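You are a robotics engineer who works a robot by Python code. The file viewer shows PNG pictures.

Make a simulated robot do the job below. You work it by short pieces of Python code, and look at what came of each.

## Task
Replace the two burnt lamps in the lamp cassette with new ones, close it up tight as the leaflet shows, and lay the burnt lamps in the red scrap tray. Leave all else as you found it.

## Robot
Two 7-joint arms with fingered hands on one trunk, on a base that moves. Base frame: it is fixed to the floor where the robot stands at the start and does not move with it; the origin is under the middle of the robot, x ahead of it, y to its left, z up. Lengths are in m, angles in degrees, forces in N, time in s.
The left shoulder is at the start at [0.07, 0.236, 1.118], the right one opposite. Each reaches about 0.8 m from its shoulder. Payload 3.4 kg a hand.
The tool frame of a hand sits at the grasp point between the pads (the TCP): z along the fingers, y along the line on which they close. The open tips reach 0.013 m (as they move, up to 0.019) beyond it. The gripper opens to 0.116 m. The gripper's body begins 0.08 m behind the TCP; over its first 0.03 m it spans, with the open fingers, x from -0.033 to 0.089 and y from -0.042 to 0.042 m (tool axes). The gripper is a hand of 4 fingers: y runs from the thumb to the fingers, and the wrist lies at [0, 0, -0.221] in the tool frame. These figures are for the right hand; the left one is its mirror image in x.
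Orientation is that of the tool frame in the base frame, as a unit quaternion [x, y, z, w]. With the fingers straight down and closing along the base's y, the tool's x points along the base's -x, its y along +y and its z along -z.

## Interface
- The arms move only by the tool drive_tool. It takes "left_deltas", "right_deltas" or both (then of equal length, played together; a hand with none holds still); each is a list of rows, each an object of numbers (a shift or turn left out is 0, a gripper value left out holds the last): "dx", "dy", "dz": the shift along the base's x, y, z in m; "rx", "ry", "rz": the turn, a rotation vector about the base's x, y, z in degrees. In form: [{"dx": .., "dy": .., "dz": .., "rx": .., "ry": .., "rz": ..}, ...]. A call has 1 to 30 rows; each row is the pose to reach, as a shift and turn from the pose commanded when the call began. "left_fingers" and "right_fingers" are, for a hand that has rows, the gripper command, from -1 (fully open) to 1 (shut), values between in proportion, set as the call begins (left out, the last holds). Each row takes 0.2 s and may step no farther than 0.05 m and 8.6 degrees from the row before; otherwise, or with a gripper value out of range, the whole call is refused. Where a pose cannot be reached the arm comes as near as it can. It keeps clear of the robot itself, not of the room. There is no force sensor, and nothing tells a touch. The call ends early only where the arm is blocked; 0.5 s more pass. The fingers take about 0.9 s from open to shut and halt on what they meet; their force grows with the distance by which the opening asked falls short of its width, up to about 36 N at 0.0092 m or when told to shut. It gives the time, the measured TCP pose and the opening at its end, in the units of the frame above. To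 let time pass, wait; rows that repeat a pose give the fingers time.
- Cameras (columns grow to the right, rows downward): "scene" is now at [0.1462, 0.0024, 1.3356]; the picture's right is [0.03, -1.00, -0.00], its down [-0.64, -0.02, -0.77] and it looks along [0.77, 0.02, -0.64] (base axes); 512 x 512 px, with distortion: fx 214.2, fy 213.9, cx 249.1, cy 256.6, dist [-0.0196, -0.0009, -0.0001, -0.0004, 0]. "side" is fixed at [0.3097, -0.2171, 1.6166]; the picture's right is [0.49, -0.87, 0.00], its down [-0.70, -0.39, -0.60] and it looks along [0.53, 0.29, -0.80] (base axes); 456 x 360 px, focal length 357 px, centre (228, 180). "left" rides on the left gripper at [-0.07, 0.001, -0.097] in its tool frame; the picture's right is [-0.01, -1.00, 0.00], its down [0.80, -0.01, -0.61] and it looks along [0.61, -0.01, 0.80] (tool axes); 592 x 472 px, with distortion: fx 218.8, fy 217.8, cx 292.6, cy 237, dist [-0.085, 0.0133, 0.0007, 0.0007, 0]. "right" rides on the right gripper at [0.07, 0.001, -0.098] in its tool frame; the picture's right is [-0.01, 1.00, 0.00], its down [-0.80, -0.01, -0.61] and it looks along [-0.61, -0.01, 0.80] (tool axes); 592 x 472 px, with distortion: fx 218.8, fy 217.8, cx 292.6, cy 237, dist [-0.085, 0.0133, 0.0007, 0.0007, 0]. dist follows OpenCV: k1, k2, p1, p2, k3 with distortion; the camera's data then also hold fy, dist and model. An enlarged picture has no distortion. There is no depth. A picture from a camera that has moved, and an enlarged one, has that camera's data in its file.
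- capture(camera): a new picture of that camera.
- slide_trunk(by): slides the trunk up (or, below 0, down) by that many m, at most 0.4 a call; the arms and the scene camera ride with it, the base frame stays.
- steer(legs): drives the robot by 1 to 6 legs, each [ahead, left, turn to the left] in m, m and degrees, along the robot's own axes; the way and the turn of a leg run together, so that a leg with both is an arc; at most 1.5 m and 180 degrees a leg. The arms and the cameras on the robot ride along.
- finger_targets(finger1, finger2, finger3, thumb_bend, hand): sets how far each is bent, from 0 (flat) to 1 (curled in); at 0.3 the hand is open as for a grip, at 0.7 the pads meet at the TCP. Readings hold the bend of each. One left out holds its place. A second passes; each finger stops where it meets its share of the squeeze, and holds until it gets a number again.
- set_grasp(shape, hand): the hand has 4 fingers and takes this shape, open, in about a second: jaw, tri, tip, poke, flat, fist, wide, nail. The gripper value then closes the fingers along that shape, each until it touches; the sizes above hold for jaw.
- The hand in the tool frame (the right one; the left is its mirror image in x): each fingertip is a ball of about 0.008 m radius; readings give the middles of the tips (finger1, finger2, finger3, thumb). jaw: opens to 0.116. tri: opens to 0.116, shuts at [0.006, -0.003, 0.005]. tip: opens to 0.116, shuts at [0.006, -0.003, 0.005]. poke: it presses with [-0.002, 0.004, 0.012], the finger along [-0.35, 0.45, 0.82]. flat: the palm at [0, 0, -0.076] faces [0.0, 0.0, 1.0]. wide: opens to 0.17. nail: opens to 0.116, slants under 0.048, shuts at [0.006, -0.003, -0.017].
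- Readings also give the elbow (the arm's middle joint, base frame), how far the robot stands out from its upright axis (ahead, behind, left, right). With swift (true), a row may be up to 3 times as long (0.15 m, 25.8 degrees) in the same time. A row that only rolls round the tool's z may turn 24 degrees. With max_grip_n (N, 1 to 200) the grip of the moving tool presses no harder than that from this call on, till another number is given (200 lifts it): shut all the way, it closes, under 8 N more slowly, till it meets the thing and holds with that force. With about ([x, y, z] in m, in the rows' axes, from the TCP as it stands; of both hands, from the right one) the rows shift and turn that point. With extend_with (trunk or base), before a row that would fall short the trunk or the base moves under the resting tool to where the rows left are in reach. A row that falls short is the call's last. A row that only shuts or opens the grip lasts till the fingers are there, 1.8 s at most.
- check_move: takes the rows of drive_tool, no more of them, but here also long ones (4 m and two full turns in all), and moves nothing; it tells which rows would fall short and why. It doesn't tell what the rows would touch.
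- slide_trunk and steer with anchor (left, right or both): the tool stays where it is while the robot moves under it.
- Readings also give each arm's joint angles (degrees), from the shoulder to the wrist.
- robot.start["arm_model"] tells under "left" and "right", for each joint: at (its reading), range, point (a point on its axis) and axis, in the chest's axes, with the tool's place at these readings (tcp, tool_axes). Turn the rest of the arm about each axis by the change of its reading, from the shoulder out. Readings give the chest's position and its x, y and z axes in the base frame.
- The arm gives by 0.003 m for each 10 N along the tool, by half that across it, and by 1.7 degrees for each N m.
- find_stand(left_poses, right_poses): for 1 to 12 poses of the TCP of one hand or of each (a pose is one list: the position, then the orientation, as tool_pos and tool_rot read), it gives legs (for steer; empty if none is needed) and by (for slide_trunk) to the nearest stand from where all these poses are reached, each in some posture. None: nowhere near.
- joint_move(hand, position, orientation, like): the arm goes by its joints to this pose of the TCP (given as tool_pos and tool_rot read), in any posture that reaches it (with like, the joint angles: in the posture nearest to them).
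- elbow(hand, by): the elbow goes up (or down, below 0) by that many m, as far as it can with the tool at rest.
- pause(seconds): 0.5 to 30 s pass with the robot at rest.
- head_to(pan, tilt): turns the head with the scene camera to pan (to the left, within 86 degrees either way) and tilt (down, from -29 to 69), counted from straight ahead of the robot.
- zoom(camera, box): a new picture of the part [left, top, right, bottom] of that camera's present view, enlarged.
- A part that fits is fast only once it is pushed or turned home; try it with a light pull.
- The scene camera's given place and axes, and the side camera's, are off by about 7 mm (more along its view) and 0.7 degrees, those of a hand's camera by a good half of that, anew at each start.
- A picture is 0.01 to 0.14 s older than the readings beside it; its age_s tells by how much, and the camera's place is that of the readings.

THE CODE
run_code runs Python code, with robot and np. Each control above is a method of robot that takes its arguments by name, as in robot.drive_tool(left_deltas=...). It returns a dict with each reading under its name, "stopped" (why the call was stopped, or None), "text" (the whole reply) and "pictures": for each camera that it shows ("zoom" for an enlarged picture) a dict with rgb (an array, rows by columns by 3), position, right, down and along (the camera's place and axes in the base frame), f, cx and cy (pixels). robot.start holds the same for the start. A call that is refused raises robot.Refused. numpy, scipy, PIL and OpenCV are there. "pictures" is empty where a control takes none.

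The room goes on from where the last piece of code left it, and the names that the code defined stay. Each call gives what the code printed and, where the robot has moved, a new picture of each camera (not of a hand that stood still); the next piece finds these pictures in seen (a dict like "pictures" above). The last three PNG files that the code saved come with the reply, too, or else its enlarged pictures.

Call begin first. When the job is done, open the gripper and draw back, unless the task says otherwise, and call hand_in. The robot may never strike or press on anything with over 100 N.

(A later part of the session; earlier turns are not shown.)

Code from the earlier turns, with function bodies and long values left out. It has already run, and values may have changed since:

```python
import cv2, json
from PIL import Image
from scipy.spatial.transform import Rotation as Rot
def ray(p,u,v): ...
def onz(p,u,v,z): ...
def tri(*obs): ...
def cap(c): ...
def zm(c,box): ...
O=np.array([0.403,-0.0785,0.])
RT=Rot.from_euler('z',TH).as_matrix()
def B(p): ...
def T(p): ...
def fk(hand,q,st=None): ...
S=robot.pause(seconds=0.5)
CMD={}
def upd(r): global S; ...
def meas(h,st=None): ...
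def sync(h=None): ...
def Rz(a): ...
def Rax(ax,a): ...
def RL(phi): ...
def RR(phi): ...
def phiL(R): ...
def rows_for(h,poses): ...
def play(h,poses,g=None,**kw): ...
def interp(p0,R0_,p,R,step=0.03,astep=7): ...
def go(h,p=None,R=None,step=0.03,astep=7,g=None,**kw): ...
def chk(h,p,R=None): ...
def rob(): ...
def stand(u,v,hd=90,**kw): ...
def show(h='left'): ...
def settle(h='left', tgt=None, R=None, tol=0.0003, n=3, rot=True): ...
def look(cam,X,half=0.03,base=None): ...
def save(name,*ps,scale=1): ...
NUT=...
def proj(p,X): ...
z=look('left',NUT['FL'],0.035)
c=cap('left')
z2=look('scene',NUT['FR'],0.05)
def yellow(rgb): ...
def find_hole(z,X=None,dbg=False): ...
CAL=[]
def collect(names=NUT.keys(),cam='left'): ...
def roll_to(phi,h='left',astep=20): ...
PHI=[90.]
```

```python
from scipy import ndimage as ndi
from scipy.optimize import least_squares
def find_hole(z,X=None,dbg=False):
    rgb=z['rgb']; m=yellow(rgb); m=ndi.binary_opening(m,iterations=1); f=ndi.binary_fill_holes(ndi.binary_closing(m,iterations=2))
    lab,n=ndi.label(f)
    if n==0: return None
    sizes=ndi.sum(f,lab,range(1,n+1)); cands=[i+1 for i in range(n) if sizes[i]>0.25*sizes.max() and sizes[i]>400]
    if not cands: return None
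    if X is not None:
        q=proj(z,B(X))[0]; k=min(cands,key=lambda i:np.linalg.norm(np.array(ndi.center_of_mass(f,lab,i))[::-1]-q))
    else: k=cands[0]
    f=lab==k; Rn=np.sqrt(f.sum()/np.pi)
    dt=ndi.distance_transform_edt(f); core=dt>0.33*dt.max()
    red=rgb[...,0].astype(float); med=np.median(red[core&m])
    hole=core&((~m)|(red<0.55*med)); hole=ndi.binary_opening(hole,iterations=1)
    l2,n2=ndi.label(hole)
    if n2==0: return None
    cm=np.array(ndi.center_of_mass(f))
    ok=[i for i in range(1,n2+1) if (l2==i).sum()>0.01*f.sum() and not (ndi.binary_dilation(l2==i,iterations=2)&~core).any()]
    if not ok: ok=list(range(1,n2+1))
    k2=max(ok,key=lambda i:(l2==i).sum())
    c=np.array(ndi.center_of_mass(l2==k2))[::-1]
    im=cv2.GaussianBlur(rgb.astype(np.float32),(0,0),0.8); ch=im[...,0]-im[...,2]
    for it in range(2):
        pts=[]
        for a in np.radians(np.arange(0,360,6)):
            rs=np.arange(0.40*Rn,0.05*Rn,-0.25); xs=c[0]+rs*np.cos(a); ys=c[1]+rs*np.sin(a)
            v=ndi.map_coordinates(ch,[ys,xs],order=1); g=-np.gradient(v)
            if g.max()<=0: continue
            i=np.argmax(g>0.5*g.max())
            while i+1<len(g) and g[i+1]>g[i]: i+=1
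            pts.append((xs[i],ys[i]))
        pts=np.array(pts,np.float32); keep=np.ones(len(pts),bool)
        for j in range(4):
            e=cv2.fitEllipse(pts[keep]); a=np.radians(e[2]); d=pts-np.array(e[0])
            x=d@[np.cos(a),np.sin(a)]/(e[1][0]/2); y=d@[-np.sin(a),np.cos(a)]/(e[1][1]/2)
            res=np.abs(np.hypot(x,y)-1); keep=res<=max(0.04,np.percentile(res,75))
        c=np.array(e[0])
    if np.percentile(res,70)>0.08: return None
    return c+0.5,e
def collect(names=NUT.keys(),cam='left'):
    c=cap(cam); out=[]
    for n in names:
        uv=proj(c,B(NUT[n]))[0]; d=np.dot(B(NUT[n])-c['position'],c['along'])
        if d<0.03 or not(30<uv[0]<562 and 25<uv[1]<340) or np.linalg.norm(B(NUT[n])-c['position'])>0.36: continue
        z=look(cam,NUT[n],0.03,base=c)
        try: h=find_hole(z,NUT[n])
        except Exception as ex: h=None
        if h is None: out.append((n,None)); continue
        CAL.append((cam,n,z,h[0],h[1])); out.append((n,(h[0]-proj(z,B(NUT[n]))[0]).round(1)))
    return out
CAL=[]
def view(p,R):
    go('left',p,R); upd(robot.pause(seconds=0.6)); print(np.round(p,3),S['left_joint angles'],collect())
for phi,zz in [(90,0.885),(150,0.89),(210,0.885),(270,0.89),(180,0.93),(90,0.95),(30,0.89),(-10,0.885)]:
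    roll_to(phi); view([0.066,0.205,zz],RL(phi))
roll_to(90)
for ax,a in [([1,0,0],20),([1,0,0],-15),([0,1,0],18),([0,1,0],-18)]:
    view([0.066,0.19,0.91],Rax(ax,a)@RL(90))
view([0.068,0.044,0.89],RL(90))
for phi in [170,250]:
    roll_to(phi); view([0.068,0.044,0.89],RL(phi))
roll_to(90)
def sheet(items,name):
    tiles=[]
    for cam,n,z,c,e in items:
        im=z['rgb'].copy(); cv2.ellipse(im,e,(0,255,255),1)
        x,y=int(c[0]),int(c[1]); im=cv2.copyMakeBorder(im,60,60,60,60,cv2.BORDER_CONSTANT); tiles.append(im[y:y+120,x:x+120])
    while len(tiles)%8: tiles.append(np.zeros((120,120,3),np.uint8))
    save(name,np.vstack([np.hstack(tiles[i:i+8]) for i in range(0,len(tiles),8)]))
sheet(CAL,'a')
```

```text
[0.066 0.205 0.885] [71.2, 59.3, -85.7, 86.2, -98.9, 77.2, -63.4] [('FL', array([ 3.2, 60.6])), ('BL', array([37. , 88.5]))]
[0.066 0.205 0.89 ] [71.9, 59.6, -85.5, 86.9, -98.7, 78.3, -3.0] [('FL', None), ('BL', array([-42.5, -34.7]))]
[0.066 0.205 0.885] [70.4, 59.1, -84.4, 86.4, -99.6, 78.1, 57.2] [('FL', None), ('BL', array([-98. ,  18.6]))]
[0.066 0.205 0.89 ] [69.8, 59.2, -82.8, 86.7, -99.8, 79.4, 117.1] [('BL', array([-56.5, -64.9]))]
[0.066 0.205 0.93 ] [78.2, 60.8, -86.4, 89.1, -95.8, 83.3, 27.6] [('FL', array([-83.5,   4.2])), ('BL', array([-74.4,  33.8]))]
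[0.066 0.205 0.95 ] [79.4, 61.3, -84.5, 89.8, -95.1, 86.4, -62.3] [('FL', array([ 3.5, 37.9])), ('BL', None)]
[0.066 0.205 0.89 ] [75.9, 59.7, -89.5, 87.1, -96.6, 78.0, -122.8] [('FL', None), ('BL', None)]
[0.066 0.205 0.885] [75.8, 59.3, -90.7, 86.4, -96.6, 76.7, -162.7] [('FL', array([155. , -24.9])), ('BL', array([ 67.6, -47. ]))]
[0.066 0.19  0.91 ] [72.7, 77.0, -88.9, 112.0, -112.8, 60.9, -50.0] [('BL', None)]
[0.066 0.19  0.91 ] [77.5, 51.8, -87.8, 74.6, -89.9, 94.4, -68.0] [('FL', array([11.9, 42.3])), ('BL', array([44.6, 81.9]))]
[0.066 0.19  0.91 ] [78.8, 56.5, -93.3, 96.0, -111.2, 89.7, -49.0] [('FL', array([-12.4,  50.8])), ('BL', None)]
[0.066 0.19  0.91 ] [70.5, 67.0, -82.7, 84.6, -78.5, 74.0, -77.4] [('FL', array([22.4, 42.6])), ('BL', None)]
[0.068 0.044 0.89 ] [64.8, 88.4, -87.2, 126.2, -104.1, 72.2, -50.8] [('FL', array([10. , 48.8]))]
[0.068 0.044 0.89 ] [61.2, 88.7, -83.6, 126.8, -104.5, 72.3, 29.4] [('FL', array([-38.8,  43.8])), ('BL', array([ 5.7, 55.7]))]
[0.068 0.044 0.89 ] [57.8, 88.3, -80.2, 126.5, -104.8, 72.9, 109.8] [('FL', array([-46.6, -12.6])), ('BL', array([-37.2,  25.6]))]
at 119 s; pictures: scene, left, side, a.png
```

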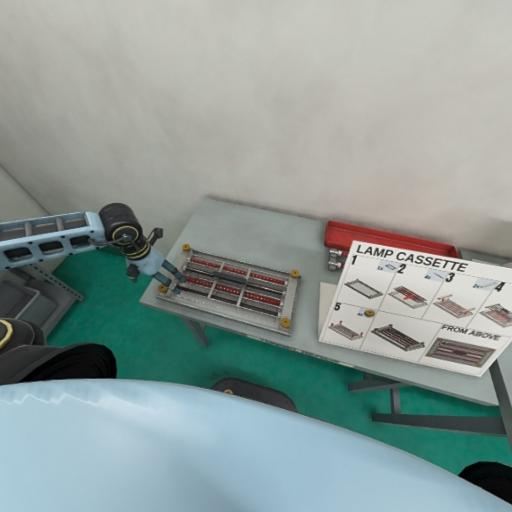

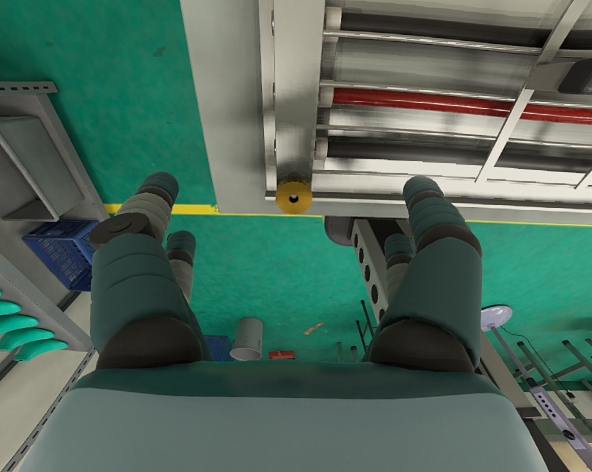

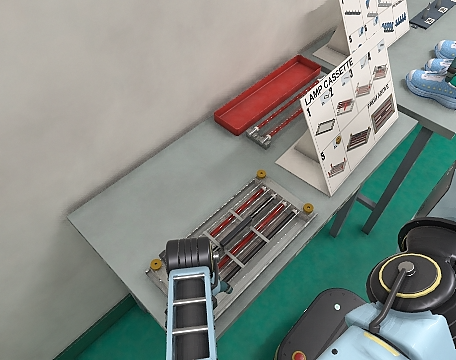

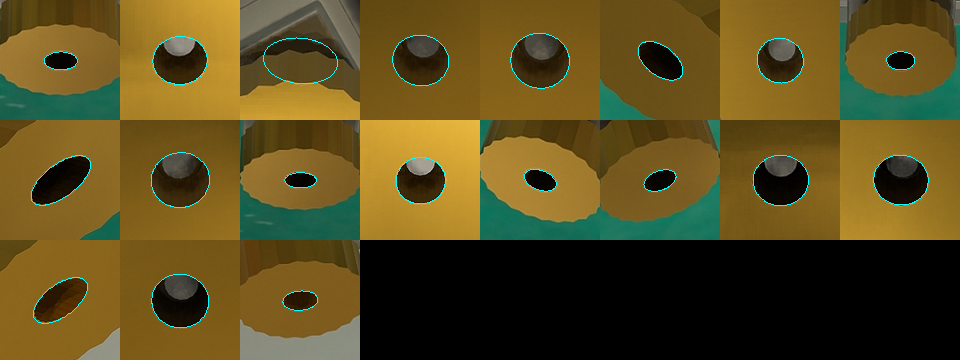

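```python
del CAL[2]
COR={'left':np.zeros(6),'right':np.zeros(6),'scene':np.zeros(6),'side':np.zeros(6)}
def fix(z,c=None,cam=None):
    c=COR[cam or z['cam']] if c is None else c
    M=np.array([z['right'],z['down'],z['along']]).T
    U,_,Vt=np.linalg.svd(M); M=U@Vt
    o=dict(z); o['position']=np.array(z['position'])+M@c[:3]
    M2=M@Rot.from_rotvec(c[3:]).as_matrix(); o['right'],o['down'],o['along']=M2.T; o['fixed']=True
    return o
def calib(items,cam,fixed={}):
    names=sorted({i[1] for i in items}-set(fixed))
    def res(x,raw=False):
        r=[]
        for cm,n,z,c,e in items:
            X=fixed[n] if n in fixed else x[6+3*names.index(n):9+3*names.index(n)]
            f=fix(z,x[:6]); d=np.linalg.norm(B(X)-f['position'])
            o,rr=ray(f,*c); v=B(X)-o; v=v-rr*(v@rr); sig=np.hypot(0.0005,d*0.002)
            r+=list(v*1000 if raw else v/sig)
        return np.array(r) if raw else np.r_[r,x[:3]/0.004,x[3:6]/0.007]
    x0=np.r_[np.zeros(6),np.concatenate([NUT[n] for n in names])] if names else np.zeros(6)
    s=least_squares(res,x0,x_scale=0.001,loss='soft_l1'); sd=np.sqrt(np.diag(np.linalg.inv(s.jac.T@s.jac)))
    print('t mm',s.x[:3]*1000,'r deg',np.degrees(s.x[3:6]),'sd',sd[:3]*1000,np.degrees(sd[3:6]))
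    for i,n in enumerate(names): print(n,s.x[6+3*i:9+3*i],sd[6+3*i:9+3*i]*1000)
    print('res mm',np.linalg.norm(res(s.x,True).reshape(-1,3),axis=1).round(2))
    return s.x[:6],{n:s.x[6+3*i:9+3*i] for i,n in enumerate(names)}
c,pts=calib(CAL,'left')
for cm,n,z,cc,e in CAL:
    p,R=meas('left',z['st']); M=RT.T@np.array([z['right'],z['down'],z['along']]).T
    print(R.T@(T(z['position'])-p)*1000, (R.T@M)[:,2], 'hole dia',round(max(e[1])/z['f']*np.dot(B(pts[n])-z['position'],z['along'])*1000,2))
```

```text
t mm [1.5897 2.7607 2.7864] r deg [-0.3527 -0.1142 -0.7185] sd [0.721  1.1072 1.2092] [0.186  0.211  0.1671]
BL [0.072  0.2002 0.8493] [0.3005 0.2902 1.5181]
FL [0.0713 0.0396 0.8493] [0.4182 0.3928 1.5063]
res mm [0.78 0.54 0.73 0.19 0.65 0.82 0.6  0.75 0.33 1.05 0.73 0.59 0.15 1.16 0.47 0.27 0.21 0.32]
[-68.5585   0.9343 -97.4779] [ 0.6065 -0.0048  0.795 ] hole dia 6.58
[-68.5585   0.9343 -97.4779] [ 0.6065 -0.0048  0.795 ] hole dia 6.85
[-68.9674  -0.8422 -95.2632] [ 0.6065 -0.0057  0.7951] hole dia 6.84
[-69.6284   0.5117 -96.6719] [ 0.6081 -0.0043  0.7938] hole dia 6.86
[-70.2742   1.2113 -96.038 ] [ 0.6069 -0.0075  0.7947] hole dia 8.85
[-70.2742   1.2113 -96.038 ] [ 0.6069 -0.0075  0.7947] hole dia 6.76
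[-69.3664   0.3763 -96.0053] [ 0.6062 -0.0042  0.7953] hole dia 6.63
[-70.1622   0.5846 -98.1   ] [ 0.607  -0.0067  0.7946] hole dia 10.49
[-70.1622   0.5846 -98.1   ] [ 0.607  -0.0067  0.7946] hole dia 6.82
[-69.9503   0.7705 -95.7767] [ 0.6064 -0.0055  0.7951] hole dia 6.67
[-69.9503   0.7705 -95.7767] [ 0.6064 -0.0055  0.7951] hole dia 6.78
[-69.2012   0.387  -96.6198] [ 0.6038 -0.0039  0.7972] hole dia 6.72
[-70.3443   0.7686 -96.0095] [ 0.6087 -0.0064  0.7935] hole dia 6.8
[-69.2312   0.9488 -99.1691] [ 0.6085 -0.0048  0.7935] hole dia 6.81
[-69.2158   1.0652 -97.7894] [ 0.6055 -0.0023  0.7958] hole dia 6.8
[-69.2158   1.0652 -97.7894] [ 0.6055 -0.0023  0.7958] hole dia 9.99
[-70.4774   1.3162 -96.8885] [ 0.6077 -0.0046  0.7941] hole dia 6.8
[-70.4774   1.3162 -96.8885] [ 0.6077 -0.0046  0.7941] hole dia 6.79
at 119 s; pictures: none, as the robot has not moved
```

```python
COR['left']=c; NUT.update(pts)
NUT['FR']=NUT['FL']+[0.374,0,0]; NUT['BR']=NUT['BL']+[0.374,0,0]
def lk(cam,X,half=0.03):
    return fix(look(cam,X,half))
def P(z,X): return proj(z,np.array([B(x) for x in np.atleast_2d(X)]))-0.5
def Z(z,u,v,h,s=1): return T(onz(z,u/s,v/s,h))
def onplane(z,u,v,axis,val,s=1):
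    o,r=ray(z,u/s,v/s); o=T(o); r=RT.T@r; return o+r*(val-o[axis])/r[axis]
# look at the left end from the left side, low angle
roll_to(180)
go('left',[-0.03,0.12,0.90],RL(180)); go('left',[-0.04,0.12,0.86],Rax([0,1,0],-15)@RL(180)); upd(robot.pause(seconds=0.6)); show()
print(collect())
za=lk('left',[0.06,0.12,0.83],0.085); zb=lk('left',[0.065,0.065,0.83],0.035)
save('a',za,scale=2); save('b',zb,scale=2)
```

```text
left pos [-0.0406  0.1233  0.8605] err mm [-0.564   3.2651  0.5   ] rot err [-0.01  0.16  0.23] phi -179.8 open 0.1159 q [47.6, 79.4, -67.4, 83.9, -79.6, 70.0, -2.1] elbow [-0.0831 -0.1643  1.1816] t 124.3
[('FL', None), ('BL', array([-5.7, -8.1]))]
at 124 s; pictures: scene, left, side, a.png, b.png
```

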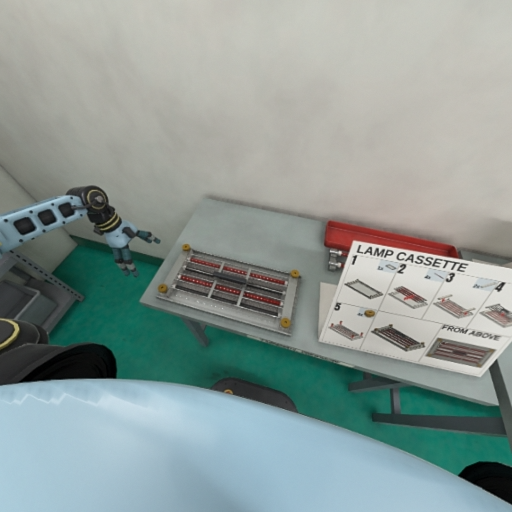

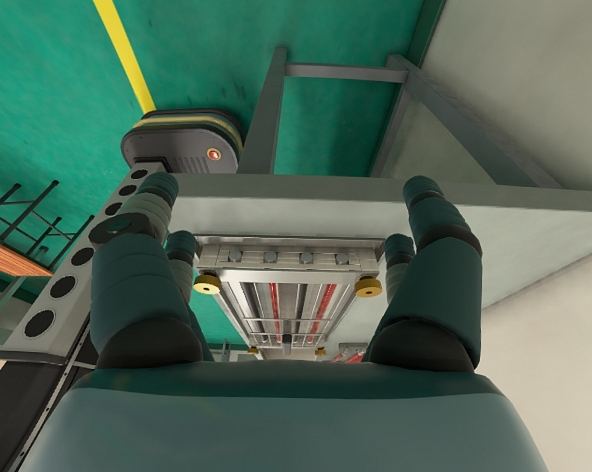

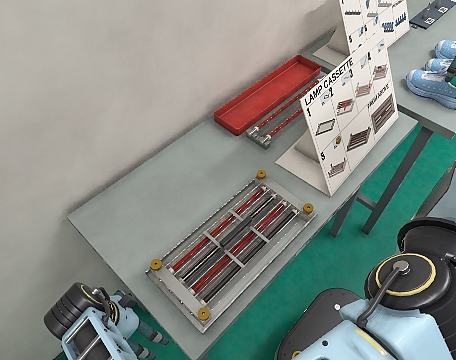

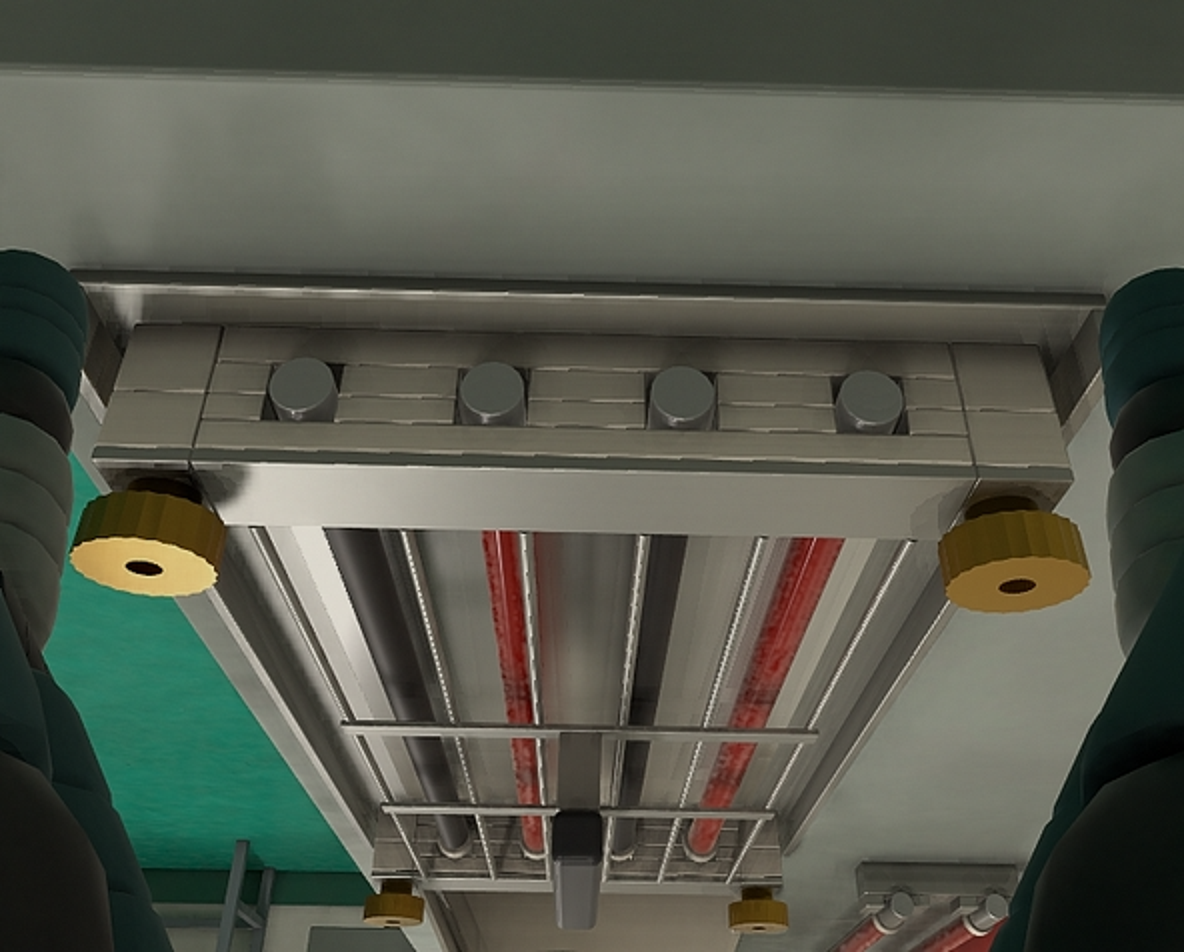

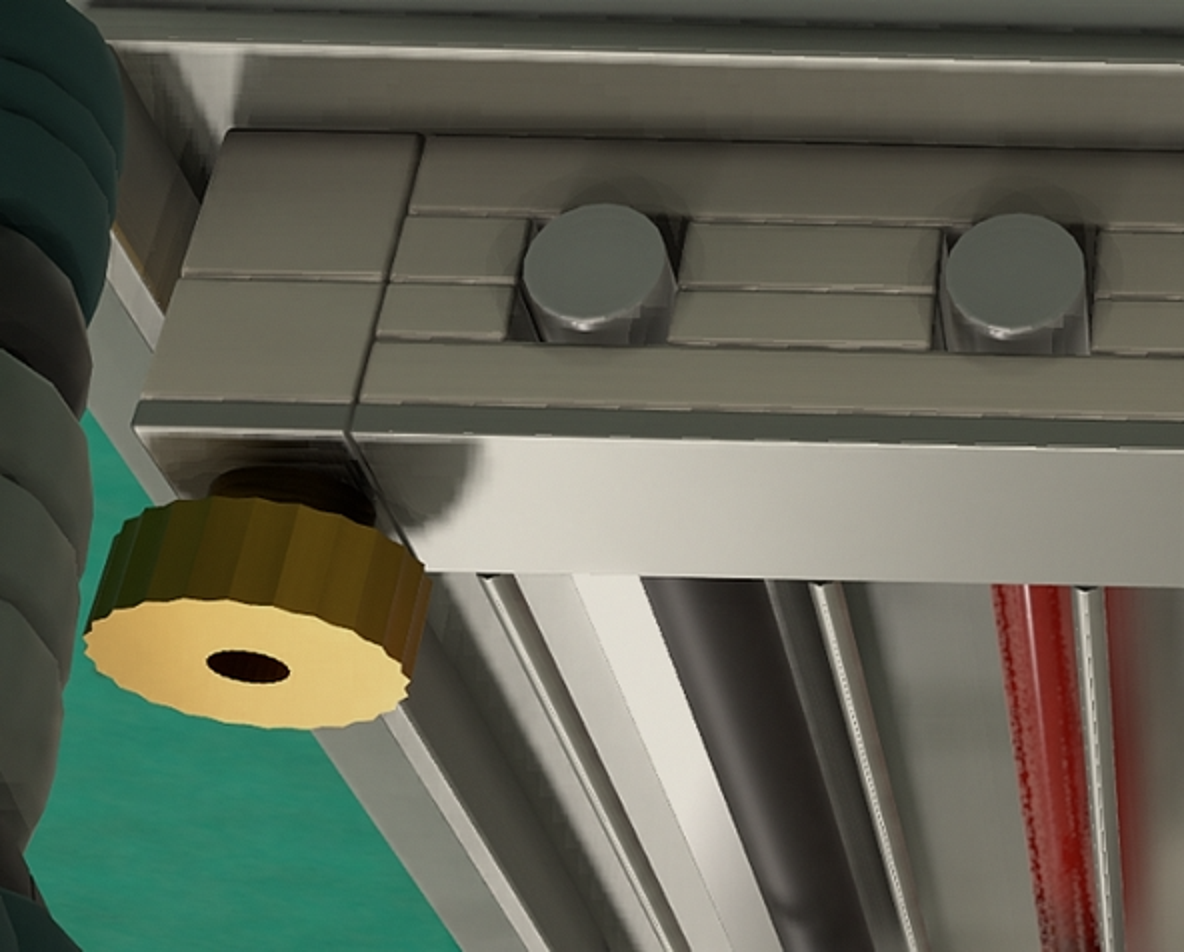

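```python
for zt in [0.828,0.830,0.832,0.834]:
    print(zt,Z(zb,590,440,zt,2),Z(zb,590,577,zt,2))
print('hole',onplane(zb,248,667,0,0.0713,2),'rim L/R',Z(zb,85,640,0.8493,2),Z(zb,410,690,0.8493,2), Z(zb,240,599,0.8493,2),Z(zb,290,728,0.8493,2))
u0=0.0714-0.013
for nm,(x,y) in dict(plate_top=(350,432),plate_bot=(357,403),bar_notch=(378,339),bar_bot=(387,283),slot_bot=(408,215),blk_bot=(423,135),endL=(135,428),s1a=(520,280),s1b=(680,285),s2a=(940,290),s2b=(1095,295),knurl_top=(240,599),knurl_bot=(255,497)).items():
    print(nm,onplane(zb,x,y,0,u0,2))
for nm,(x,y) in dict(endL=(95,460),endR=(1072,480),l1=(303,387),l2=(493,392),l3=(681,397),l4=(869,401)).items():
    print(nm,onplane(za,x,y,0,u0-(0.002 if nm[0]=='l' else 0),2))
print('far nuts',Z(za,393,920,0.8493,2),Z(za,759,928,0.8493,2))
```

```text
0.828 [0.0732 0.0639 0.828 ] [0.101  0.0585 0.828 ]
0.83 [0.0695 0.0649 0.83  ] [0.0968 0.0597 0.83  ]
0.832 [0.0658 0.066  0.832 ] [0.0926 0.0608 0.832 ]
0.834 [0.0621 0.067  0.834 ] [0.0884 0.062  0.834 ]
hole [0.0713 0.04   0.8508] rim L/R [0.0701 0.0265 0.8493] [0.0789 0.0511 0.8493] [0.0615 0.0419 0.8493] [0.0879 0.0384 0.8493]
plate_top [0.0584 0.0483 0.8358]
plate_bot [0.0584 0.0483 0.833 ]
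bar_notch [0.0584 0.0486 0.8269]
bar_bot [0.0584 0.0481 0.8213]
slot_bot [0.0584 0.0484 0.8143]
blk_bot [0.0584 0.0479 0.8058]
endL [0.0584 0.0307 0.8358]
s1a [0.0584 0.0594 0.8207]
s1b [0.0584 0.0732 0.8209]
s2a [0.0584 0.0955 0.8208]
s2b [0.0584 0.1089 0.8209]
knurl_top [0.0584 0.0432 0.8507]
knurl_bot [0.0584 0.0421 0.8418]
endL [0.0584 0.0311 0.8359]
endR [0.0584 0.2089 0.8356]
l1 [0.0564 0.0665 0.8206]
l2 [0.0564 0.1022 0.8208]
l3 [0.0564 0.1377 0.8209]
l4 [0.0564 0.1731 0.8209]
far nuts [0.4541 0.0362 0.8493] [0.4565 0.2    0.8493]
at 124 s; pictures: none, as the robot has not moved
```

```python
ts=[];Rs=[]
for cm,n,z,cc,e in CAL:
    p,R=meas('left',z['st']); M=RT.T@np.array([z['right'],z['down'],z['along']]).T
    ts.append(R.T@(T(z['position'])-p)); Rs.append(Rot.from_matrix(R.T@M))
tn=np.mean(ts,0); Mn=Rot.concatenate(Rs).mean().as_matrix(); print(tn,Mn)
NOM={'left':(tn,Mn)}
def camtool(h='left'):
    t,M=NOM[h]; c=COR[h]; return t+M@c[:3], M@Rot.from_rotvec(c[3:]).as_matrix()
def at_pose(z,p,R,h='left'):
    # the picture z with the calibrated camera placed for tool pose p,R (table frame)
    t,M=camtool(h); o=dict(z); o['position']=B(p+R@t); o['right'],o['down'],o['along']=(RT@R@M).T; return o
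def in_tool(z,h='left'): return at_pose(z,np.zeros(3),np.eye(3),h)
def avgpose(z,h='left'):
    # tool pose as mean of the TCP reading and the (independent) camera reading
    p,R=meas(h,z['st']); t,M=NOM[h]; Mc=RT.T@np.array([z['right'],z['down'],z['along']]).T
    R2=Rot.from_matrix(Mc@M.T); Rm=Rot.concatenate([R2,Rot.from_matrix(R)]).mean().as_matrix()
    return (p+T(z['position'])-Rm@t)/2,Rm
def lk(cam,X,half=0.03):
    z=look(cam,X,half)
    if cam in NOM:
        p,R=avgpose(z,cam); o=at_pose(z,p,R,cam); o['pose']=(p,R); return o
    return fix(z)
def drawcirc(im,z,c,r,n=(0,0,1),col=(0,255,255),s=1):
    n=np.array(n,float); n/=np.linalg.norm(n); a=np.cross(n,[0.3,0.8,0.1]); a/=np.linalg.norm(a); b=np.cross(n,a)
    th=np.linspace(0,2*np.pi,48); q=(P(z,np.array(c)+r*(np.outer(np.cos(th),a)+np.outer(np.sin(th),b)))+0.5)*s-0.5
    cv2.polylines(im,[np.round(q*16).astype(np.int32)],False,col,1,cv2.LINE_AA,4)
def drawline(im,z,pts,col=(0,255,255),s=1):
    q=(P(z,np.array(pts))+0.5)*s-0.5; cv2.polylines(im,[np.round(q*16).astype(np.int32)],False,col,1,cv2.LINE_AA,4)
def big(z,s=2): return cv2.resize(z['rgb'],None,fx=s,fy=s,interpolation=cv2.INTER_CUBIC)
def gval(w): return 1-2*w/0.116
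go('left',[-0.03,0.12,0.92],RL(180)); go('left',NUT['BL']+[0,0,0.045],RL(180))
upd(robot.drive_tool(left_deltas=[{'dx':0}]*3,left_fingers=1,max_grip_n=10)); upd(robot.pause(seconds=0.5)); show()
print(S['left_fingertips'],S['left_bend'])
p,R=meas('left'); z=lk('left',p+R@[0,0,0.005],0.035); zt=in_tool(z); im=big(z)
for tp in S['left_fingertips']: drawcirc(im,zt,tp,0.008,np.array(tp)-camtool()[0],s=2)
drawcirc(im,z,NUT['BL'],0.0034,s=2,col=(255,0,255))
save('a',im)
```

```text
[-0.0697  0.0009 -0.0969] [[-0.0091  0.7948  0.6068]
 [-1.     -0.0075 -0.0051]
 [ 0.0005 -0.6068  0.7948]]
left pos [0.0715 0.2022 0.8947] err mm [-0.5767  2.0609  0.3595] rot err [0.11 0.02 0.35] phi -179.6 open 0.0002 q [62.3, 59.1, -71.4, 88.9, -103.8, 84.1, 27.7] elbow [-0.042  -0.0796  1.1548] t 132.7
[[-0.0186, 0.0073, 0.0051], [0.0187, 0.0048, 0.0035], [0.0191, -0.0064, 0.0036], [-0.019, -0.0041, 0.0038]] [0.7, 0.71, 0.71, 0.7]
at 133 s; pictures: scene, left, side, a.png
```

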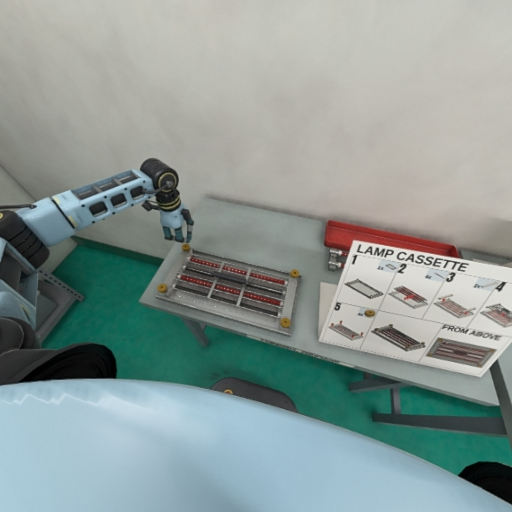

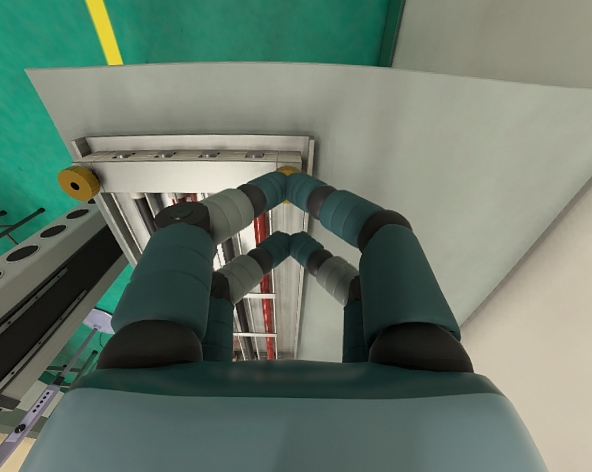

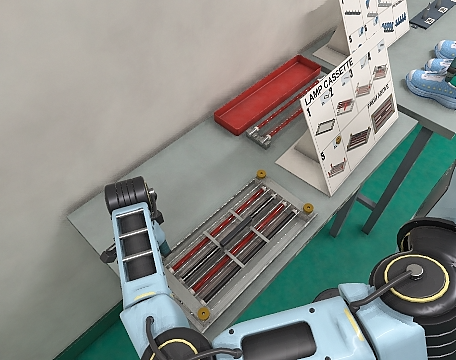

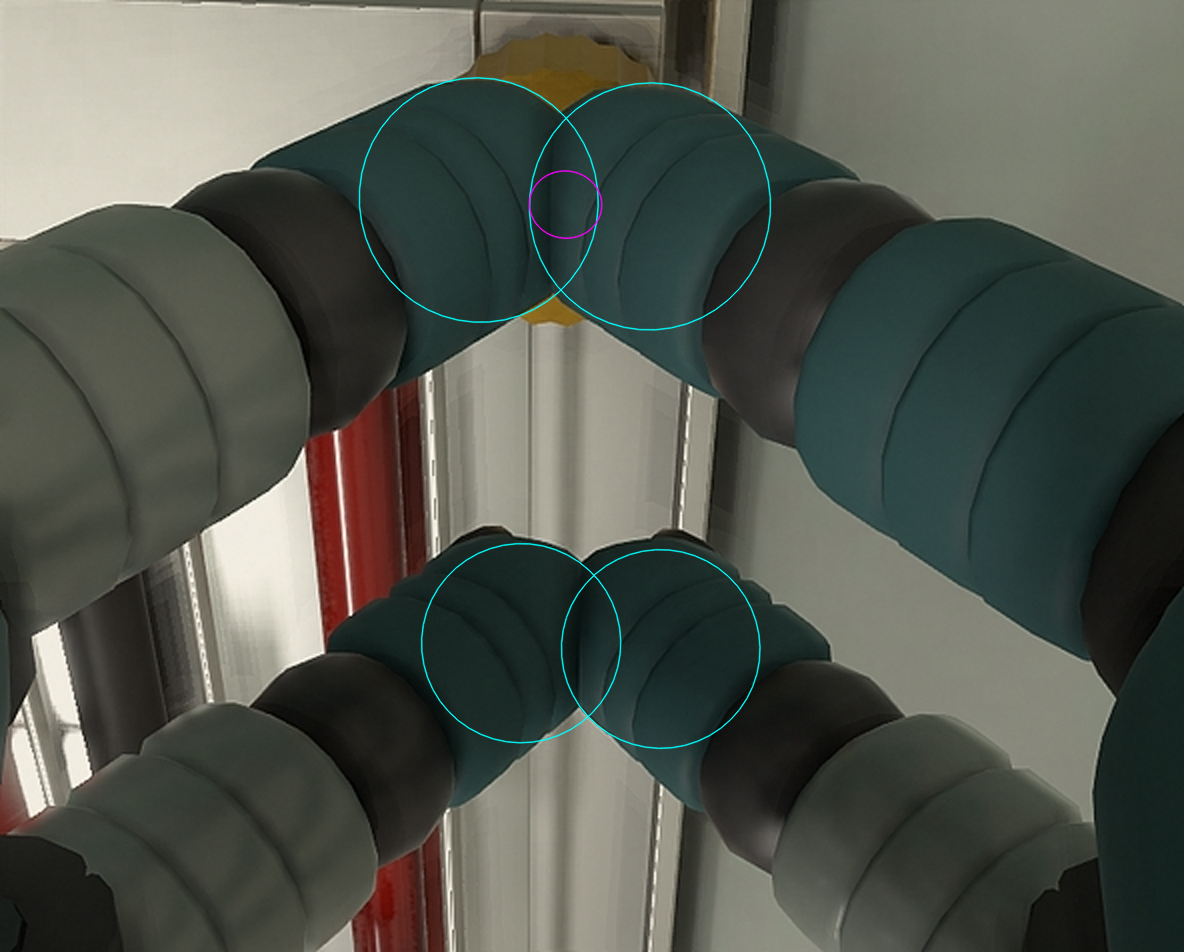

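```python
def ortho(z,c,half,res=0.0001,ax=((1,0,0),(0,1,0))):
    hx,hy=(half,half) if np.isscalar(half) else half
    nx,ny=int(round(2*hx/res)),int(round(2*hy/res)); xs=(np.arange(nx)+0.5)*res-hx; ys=hy-(np.arange(ny)+0.5)*res
    G=np.array(c,float)+xs[None,:,None]*np.array(ax[0])+ys[:,None,None]*np.array(ax[1])
    Xb=G@RT.T+O-z['position']; x=Xb@z['right']; y=Xb@z['down']; w=Xb@z['along']; x=x/w; y=y/w
    if 'dist' in z:
        k=z['dist']; r2=x*x+y*y; f=1+k[0]*r2+k[1]*r2*r2+k[4]*r2**3
        x,y=x*f+2*k[2]*x*y+k[3]*(r2+2*x*x), y*f+k[2]*(r2+2*y*y)+2*k[3]*x*y
    return cv2.remap(z['rgb'],(z['f']*x+z['cx']-0.5).astype(np.float32),(z.get('fy',z['f'])*y+z['cy']-0.5).astype(np.float32),cv2.INTER_CUBIC)
def grid(im,c,half,res,step=0.005,col=(0,255,255),lab=True):
    im=im.copy(); hx,hy=(half,half) if np.isscalar(half) else half; ov=im.copy()
    for k in range(int(np.ceil((c[0]-hx)/step)),int(np.floor((c[0]+hx)/step))+1):
        x=int(round((k*step-c[0]+hx)/res-0.5)); cv2.line(ov,(x,0),(x,im.shape[0]),col,1)
        if lab and k%2==0: cv2.putText(im,'%g'%round(k*step*1000,1),(x+2,12),0,0.4,(255,255,0),1); cv2.putText(ov,'%g'%round(k*step*1000,1),(x+2,12),0,0.4,(255,255,0),1)
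    for k in range(int(np.ceil((c[1]-hy)/step)),int(np.floor((c[1]+hy)/step))+1):
        y=int(round((c[1]+hy-k*step)/res-0.5)); cv2.line(ov,(0,y),(im.shape[1],y),col,1)
        if lab and k%2==0: cv2.putText(im,'%g'%round(k*step*1000,1),(2,y-2),0,0.4,(255,255,0),1); cv2.putText(ov,'%g'%round(k*step*1000,1),(2,y-2),0,0.4,(255,255,0),1)
    return cv2.addWeighted(im,0.7,ov,0.3,0)
def ring(z,c,r,search=0.006,mode='yellow',res=0.0001,sign=1):
    half=search+r+0.002; im=ortho(z,c,half,res).astype(np.float32)
    ch=np.sqrt(np.clip(im[...,0]-im[...,2],0,None)+4) if mode=='yellow' else np.sqrt(np.clip(im.mean(2),0,None)+4)
    ch=cv2.GaussianBlur(ch,(0,0),1.2); gy,gx=np.gradient(ch); mag=np.hypot(gx,gy); k=1/(mag+0.15); gx*=k; gy*=k
    n=int(r/res)+6; yy,xx=np.mgrid[-n:n+1,-n:n+1]; rr=np.hypot(xx,yy)+1e-6; w=np.exp(-0.5*((rr-r/res)/1.2)**2); w/=w.sum()
    sc=sign*(cv2.filter2D(gx,-1,(w*xx/rr).astype(np.float32))+cv2.filter2D(gy,-1,(w*yy/rr).astype(np.float32)))
    m=int((half-search)/res); sc[:m]=-1; sc[-m:]=-1; sc[:,:m]=-1; sc[:,-m:]=-1
    y,x=np.unravel_index(sc.argmax(),sc.shape)
    out=np.array([c[0]-half+(x+0.5)*res,c[1]+half-(y+0.5)*res,c[2]])
    v=np.clip(im,0,255).astype(np.uint8); cv2.circle(v,(int(x),int(y)),int(r/res),(0,255,255),1)
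    return out,float(sc.max()),v
def grip(g,n=None,h='left',rows=1):
    kw={} if n is None else {'max_grip_n':n}
    return play(h,[CMD[h]]*rows,g,**kw)
def fingers(h='left'): print('open',S[h+'_opening'],'bend',S[h+'_bend'],'tips',(np.array(S[h+'_fingertips'])*1000).round(1).tolist())
ZN=0.850
for k in NUT: NUT[k][2]=ZN
grip(gval(0.045)); fingers()
OFF=np.array([0.0010,0.0023,-0.0005])   # measured minus commanded here
roll_to(0)
go('left',NUT['BL']+[0,0,0.02]-OFF,RL(0)); upd(robot.pause(seconds=0.5)); show()
z=lk('left',NUT['BL'],0.02); X,sc_,v=ring(z,NUT['BL'],0.0034); p,R=z['pose']; print(X,sc_,'in tool',R.T@(X-p)*1000)
go('left',NUT['BL']+[0,0,0.002]-OFF,step=0.008); upd(robot.pause(seconds=0.5)); show()
z=lk('left',NUT['BL'],0.02); X,sc_,v2=ring(z,NUT['BL'],0.0034); p,R=z['pose']; print(X,sc_,'in tool',R.T@(X-p)*1000)
save('a',z,v,v2)
```

```text
open 0.0437 bend [0.55, 0.54, 0.55, 0.55] tips [[-19.4, 30.1, 5.0], [19.0, 30.4, 4.8], [19.3, -30.0, 5.1], [-19.0, -30.7, 5.2]]
left pos [0.071  0.1991 0.8685] err mm [-0.0654  1.2206 -2.    ] rot err [-0.26  0.2   0.01] phi 0.0 open 0.0438 q [65.0, 59.0, -79.7, 87.4, -102.4, 78.4, -152.2] elbow [-0.0407 -0.0774  1.1558] t 137.4
[0.0722 0.1995 0.85  ] 0.8010776042938232 in tool [-1.378   0.9971 18.638 ]
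left pos [0.0726 0.199  0.8498] err mm [ 1.5134  1.1342 -2.7   ] rot err [-0.26  0.2   0.01] phi 0.0 open 0.0438 q [63.5, 57.8, -80.3, 85.7, -103.2, 76.4, -152.5] elbow [-0.0391 -0.0728  1.1517] t 139.0
[0.073 0.2   0.85 ] 0.7526578903198242 in tool [-0.6242  0.6566  0.5308]
at 139 s; pictures: scene, left, side, a.png
```

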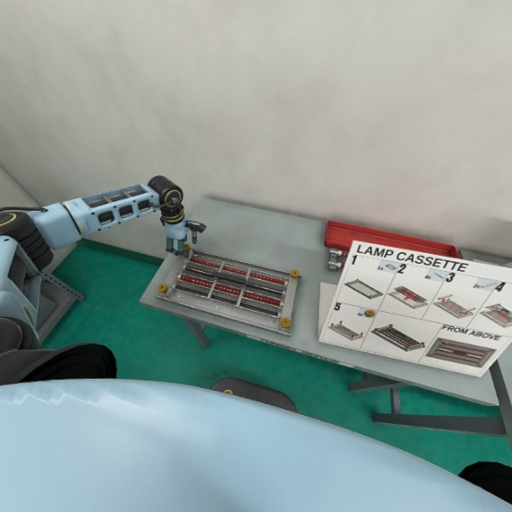

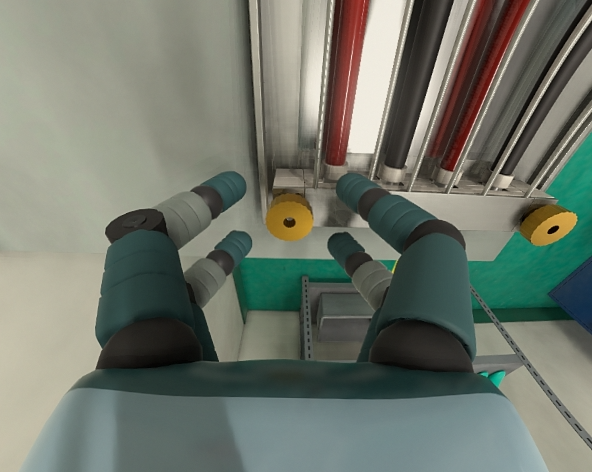

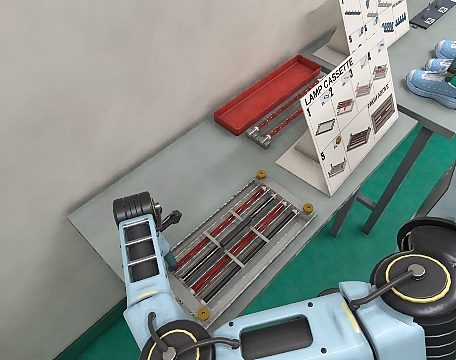

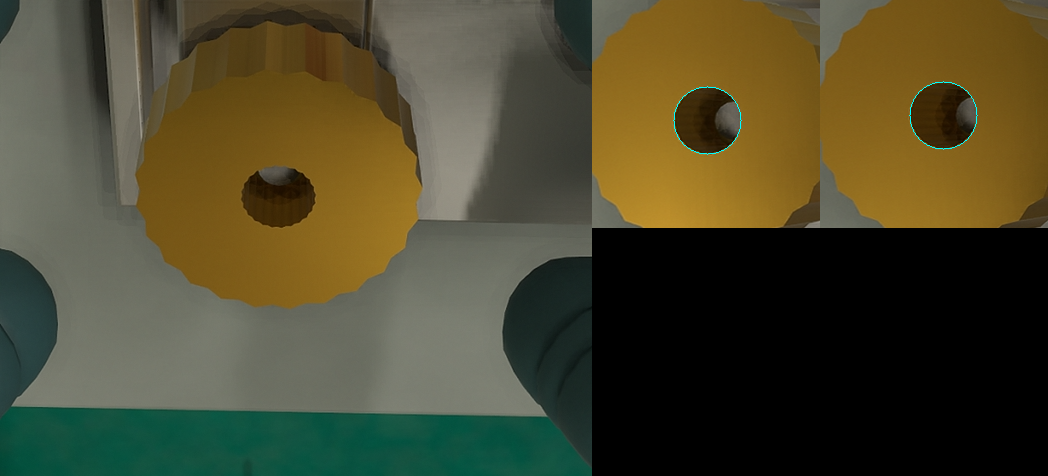

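```python
def nutmeas(name,tag=''):
    z=lk('left',NUT[name],0.02); X,sc_,v=ring(z,NUT[name],0.0034); p,R=z['pose']
    print(tag,'nut',X,'score %.2f'%sc_,'offset(table) mm',((X-p)*1000).round(2),'tool',(R.T@(X-p)*1000).round(2),'meas-cmd',((p-CMD['left'][0])*1000).round(1))
    return X,p,R,z
go('left',CMD['left'][0]+[0.0004,0.0008,0.0015]); 
for phi in [0,90,180,270]:
    roll_to(phi); upd(robot.pause(seconds=0.5)); X,p,R,z=nutmeas('BL',phi)
roll_to(0); upd(robot.pause(seconds=0.5)); X,p,R,z=nutmeas('BL',0); save('a',z)
```

```text
0 nut [0.0731 0.2006 0.85  ] score 0.77 offset(table) mm [-0.97 -0.5  -2.64] tool [ 0.96 -0.49  2.64] meas-cmd [ 2.6  2.5 -1.4]
90 nut [0.0727 0.2006 0.85  ] score 0.67 offset(table) mm [-0.99 -0.28 -3.07] tool [0.28 1.01 3.07] meas-cmd [ 2.2  2.2 -0.9]
180 nut [0.0713 0.1993 0.85  ] score 0.75 offset(table) mm [-1.25 -1.47 -2.93] tool [-1.25  1.48  2.92] meas-cmd [ 1.1  2.1 -1.1]
270 nut [0.0725 0.199  0.85  ] score 0.75 offset(table) mm [ 0.23 -0.76 -2.11] tool [-0.76  0.23  2.11] meas-cmd [ 0.8  1.1 -1.9]
0 nut [0.0721 0.1997 0.85  ] score 0.78 offset(table) mm [-0.56  0.05 -3.53] tool [0.55 0.06 3.53] meas-cmd [ 1.2  1.  -0.5]
at 150 s; pictures: scene, side, a.png
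```

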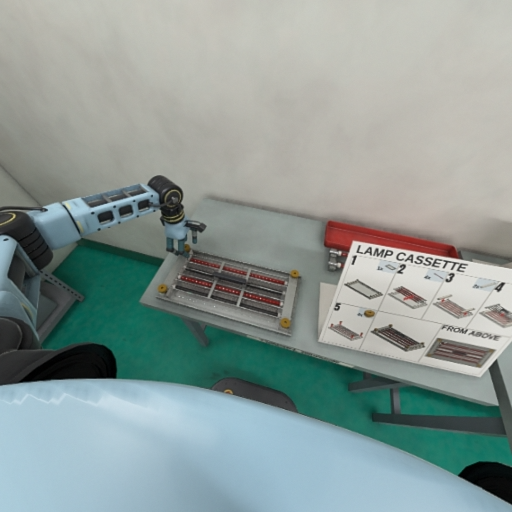

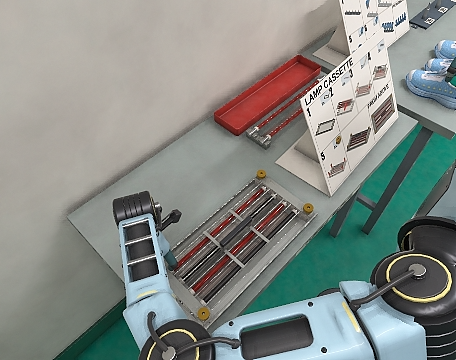

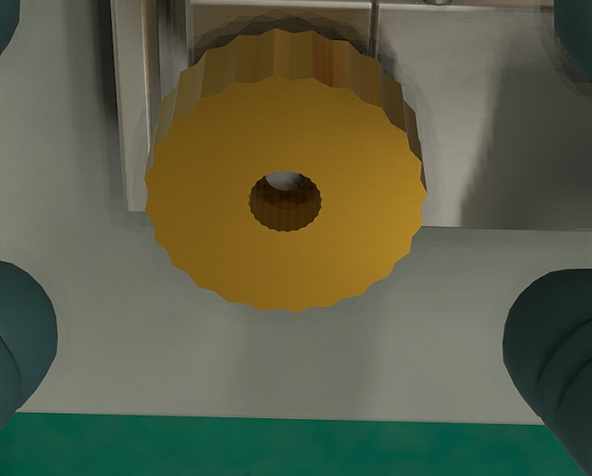

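```python
go('left',CMD['left'][0]+[-0.0007,-0.0006,-0.0025]); upd(robot.pause(seconds=0.5)); X,p,R,z0=nutmeas('BL')
grip(1,20); upd(robot.pause(seconds=0.5)); fingers(); X,p,R,z=nutmeas('BL'); show()
zz=lk('left',NUT['BL'],0.035)
save('a',zz,scale=2)
```

```text
nut [0.0732 0.2001 0.85  ] score 0.76 offset(table) mm [ 0.16  0.39 -0.62] tool [-0.16  0.39  0.62] meas-cmd [ 2.3  1.7 -0.9]
open 0.0001 bend [0.71, 0.71, 0.71, 0.7] tips [[-19.1, 4.9, 4.1], [19.1, 4.7, 4.3], [19.8, -5.4, 4.8], [-19.1, -2.2, 4.3]]
 nut [0.0732 0.2001 0.85  ] score 0.76 offset(table) mm [ 0.31  0.59 -0.32] tool [-0.31  0.59  0.32] meas-cmd [ 2.1  1.5 -1.2]
left pos [0.0734 0.1994 0.8504] err mm [ 2.6287  1.3646 -1.1   ] rot err [-0.13  0.1   0.13] phi 0.1 open 0.0001 q [63.6, 57.8, -80.8, 85.7, -103.1, 75.8, -152.2] elbow [-0.0394 -0.0752  1.153 ] t 153.6
at 154 s; pictures: scene, left, side, a.png
```

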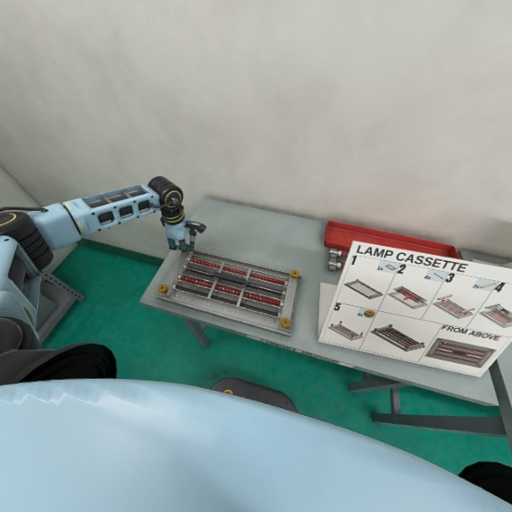

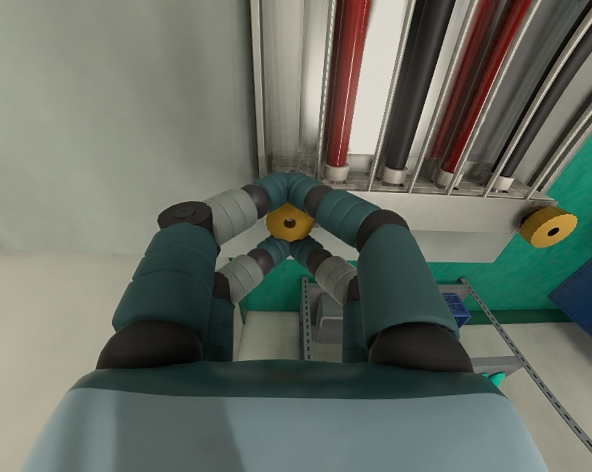

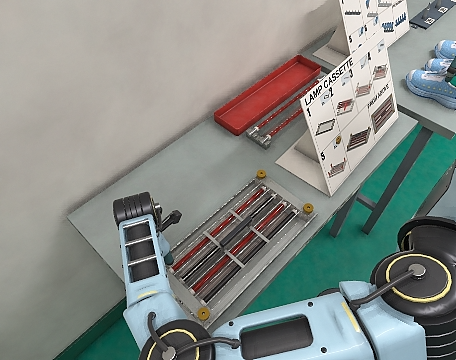

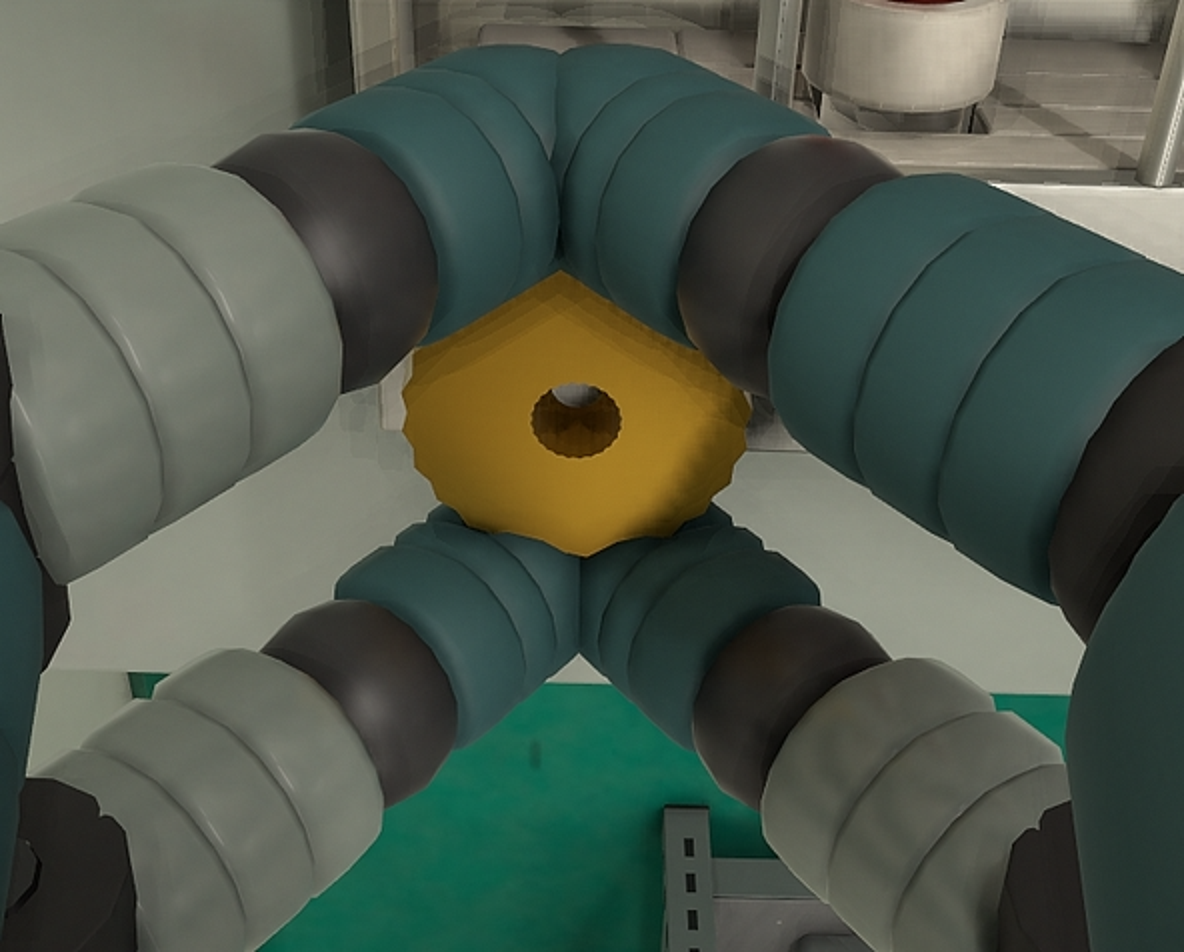

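```python
def knurl(z,X,N=None):
    res=0.00005; half=0.016; im=ortho(z,X,half,res); m=yellow(im).astype(np.float32); m=cv2.GaussianBlur(m,(0,0),1)
    th=np.radians(np.arange(0,360,0.5)); rs=np.arange(0.0115,0.0148,0.00002); c=half/res-0.5
    v=ndi.map_coordinates(m,[c-np.outer(np.sin(th),rs)/res,c+np.outer(np.cos(th),rs)/res],order=1)
    r=rs[0]+v.sum(1)*0.00002; ok=(r>0.0123)&(r<0.0139)
    ok=ndi.binary_erosion(ok,iterations=4)
    rr=np.where(ok,r,0); sm=ndi.gaussian_filter1d(rr,20,mode='wrap')/np.maximum(ndi.gaussian_filter1d(ok*1.,20,mode='wrap'),1e-3)
    d=np.where(ok,r-sm,0)
    if N is None:
        return {n:round(abs((d*np.exp(1j*n*th)).sum())/ok.sum()*1e3,3) for n in range(18,30)},np.median(r[ok]),r[ok].max()
    a=(d*np.exp(1j*N*th)).sum()/max(ok.sum(),1)
    return round(np.degrees(np.angle(a))/N%(360/N),1),round(abs(a)*1e3,3),int(ok.sum())
print(knurl(z0,X))
def twist(a,dz=0,astep=8,h='left',**kw):
    p,R=CMD[h]; n=int(max(1,np.ceil(abs(a)/astep)))
    r=play(h,[(p+[0,0,dz*i/n],Rz(a*i/n)@R) for i in range(1,n+1)],**kw); PHI[0]+=a; return r
zs=[z]
for a in [4,4,12]:
    twist(a,astep=4); X,p,R,z=nutmeas('BL',PHI[0]); zs.append(z); print('phi',phiL(R),[knurl(z,X,n) for n in (24,)]); fingers()
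print(knurl(z0,X,24))
save('a',*[q['rgb'][50:370,100:480] for q in zs])
```

```text
({18: np.float64(0.012), 19: np.float64(0.011), 20: np.float64(0.007), 21: np.float64(0.013), 22: np.float64(0.028), 23: np.float64(0.038), 24: np.float64(0.102), 25: np.float64(0.028), 26: np.float64(0.017), 27: np.float64(0.012), 28: np.float64(0.008), 29: np.float64(0.007)}, np.float64(0.012710596761666238), np.float64(0.013638403011485934))
4 nut [0.073  0.2003 0.85  ] score 0.77 offset(table) mm [0.86 0.96 0.35] tool [-0.92  0.9  -0.36] meas-cmd [ 1.4  1.3 -1.9]
phi 3.865146001017996 [(np.float64(5.7), np.float64(0.096), 169)]
open 0.0001 bend [0.72, 0.72, 0.72, 0.7] tips [[-19.1, 4.9, 4.1], [17.9, 2.8, 2.9], [18.9, -3.2, 2.9], [-18.9, -2.1, 3.2]]
8 nut [0.0732 0.1999 0.85  ] score 0.80 offset(table) mm [ 0.79  0.62 -0.23] tool [-0.87  0.51  0.23] meas-cmd [ 1.7  1.2 -1.3]
phi 7.800001982209951 [(np.float64(9.0), np.float64(0.087), 167)]
open 0.0001 bend [0.72, 0.72, 0.72, 0.7] tips [[-19.1, 4.9, 4.1], [17.9, 2.8, 2.9], [18.9, -3.2, 2.9], [-18.9, -2.1, 3.2]]
20 nut [0.0722 0.201  0.85  ] score 0.80 offset(table) mm [-0.22  0.88 -1.56] tool [-0.1   0.9   1.56] meas-cmd [1.7 2.1 0.1]
phi 20.03226016496036 [(np.float64(6.0), np.float64(0.098), 142)]
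open 0.0001 bend [0.72, 0.72, 0.72, 0.7] tips [[-19.1, 4.9, 4.1], [17.9, 2.8, 2.9], [18.8, -4.2, 2.9], [-18.9, -2.1, 3.2]]
(np.float64(11.8), np.float64(0.079), 162)
at 157 s; pictures: scene, left, side, a.png
```

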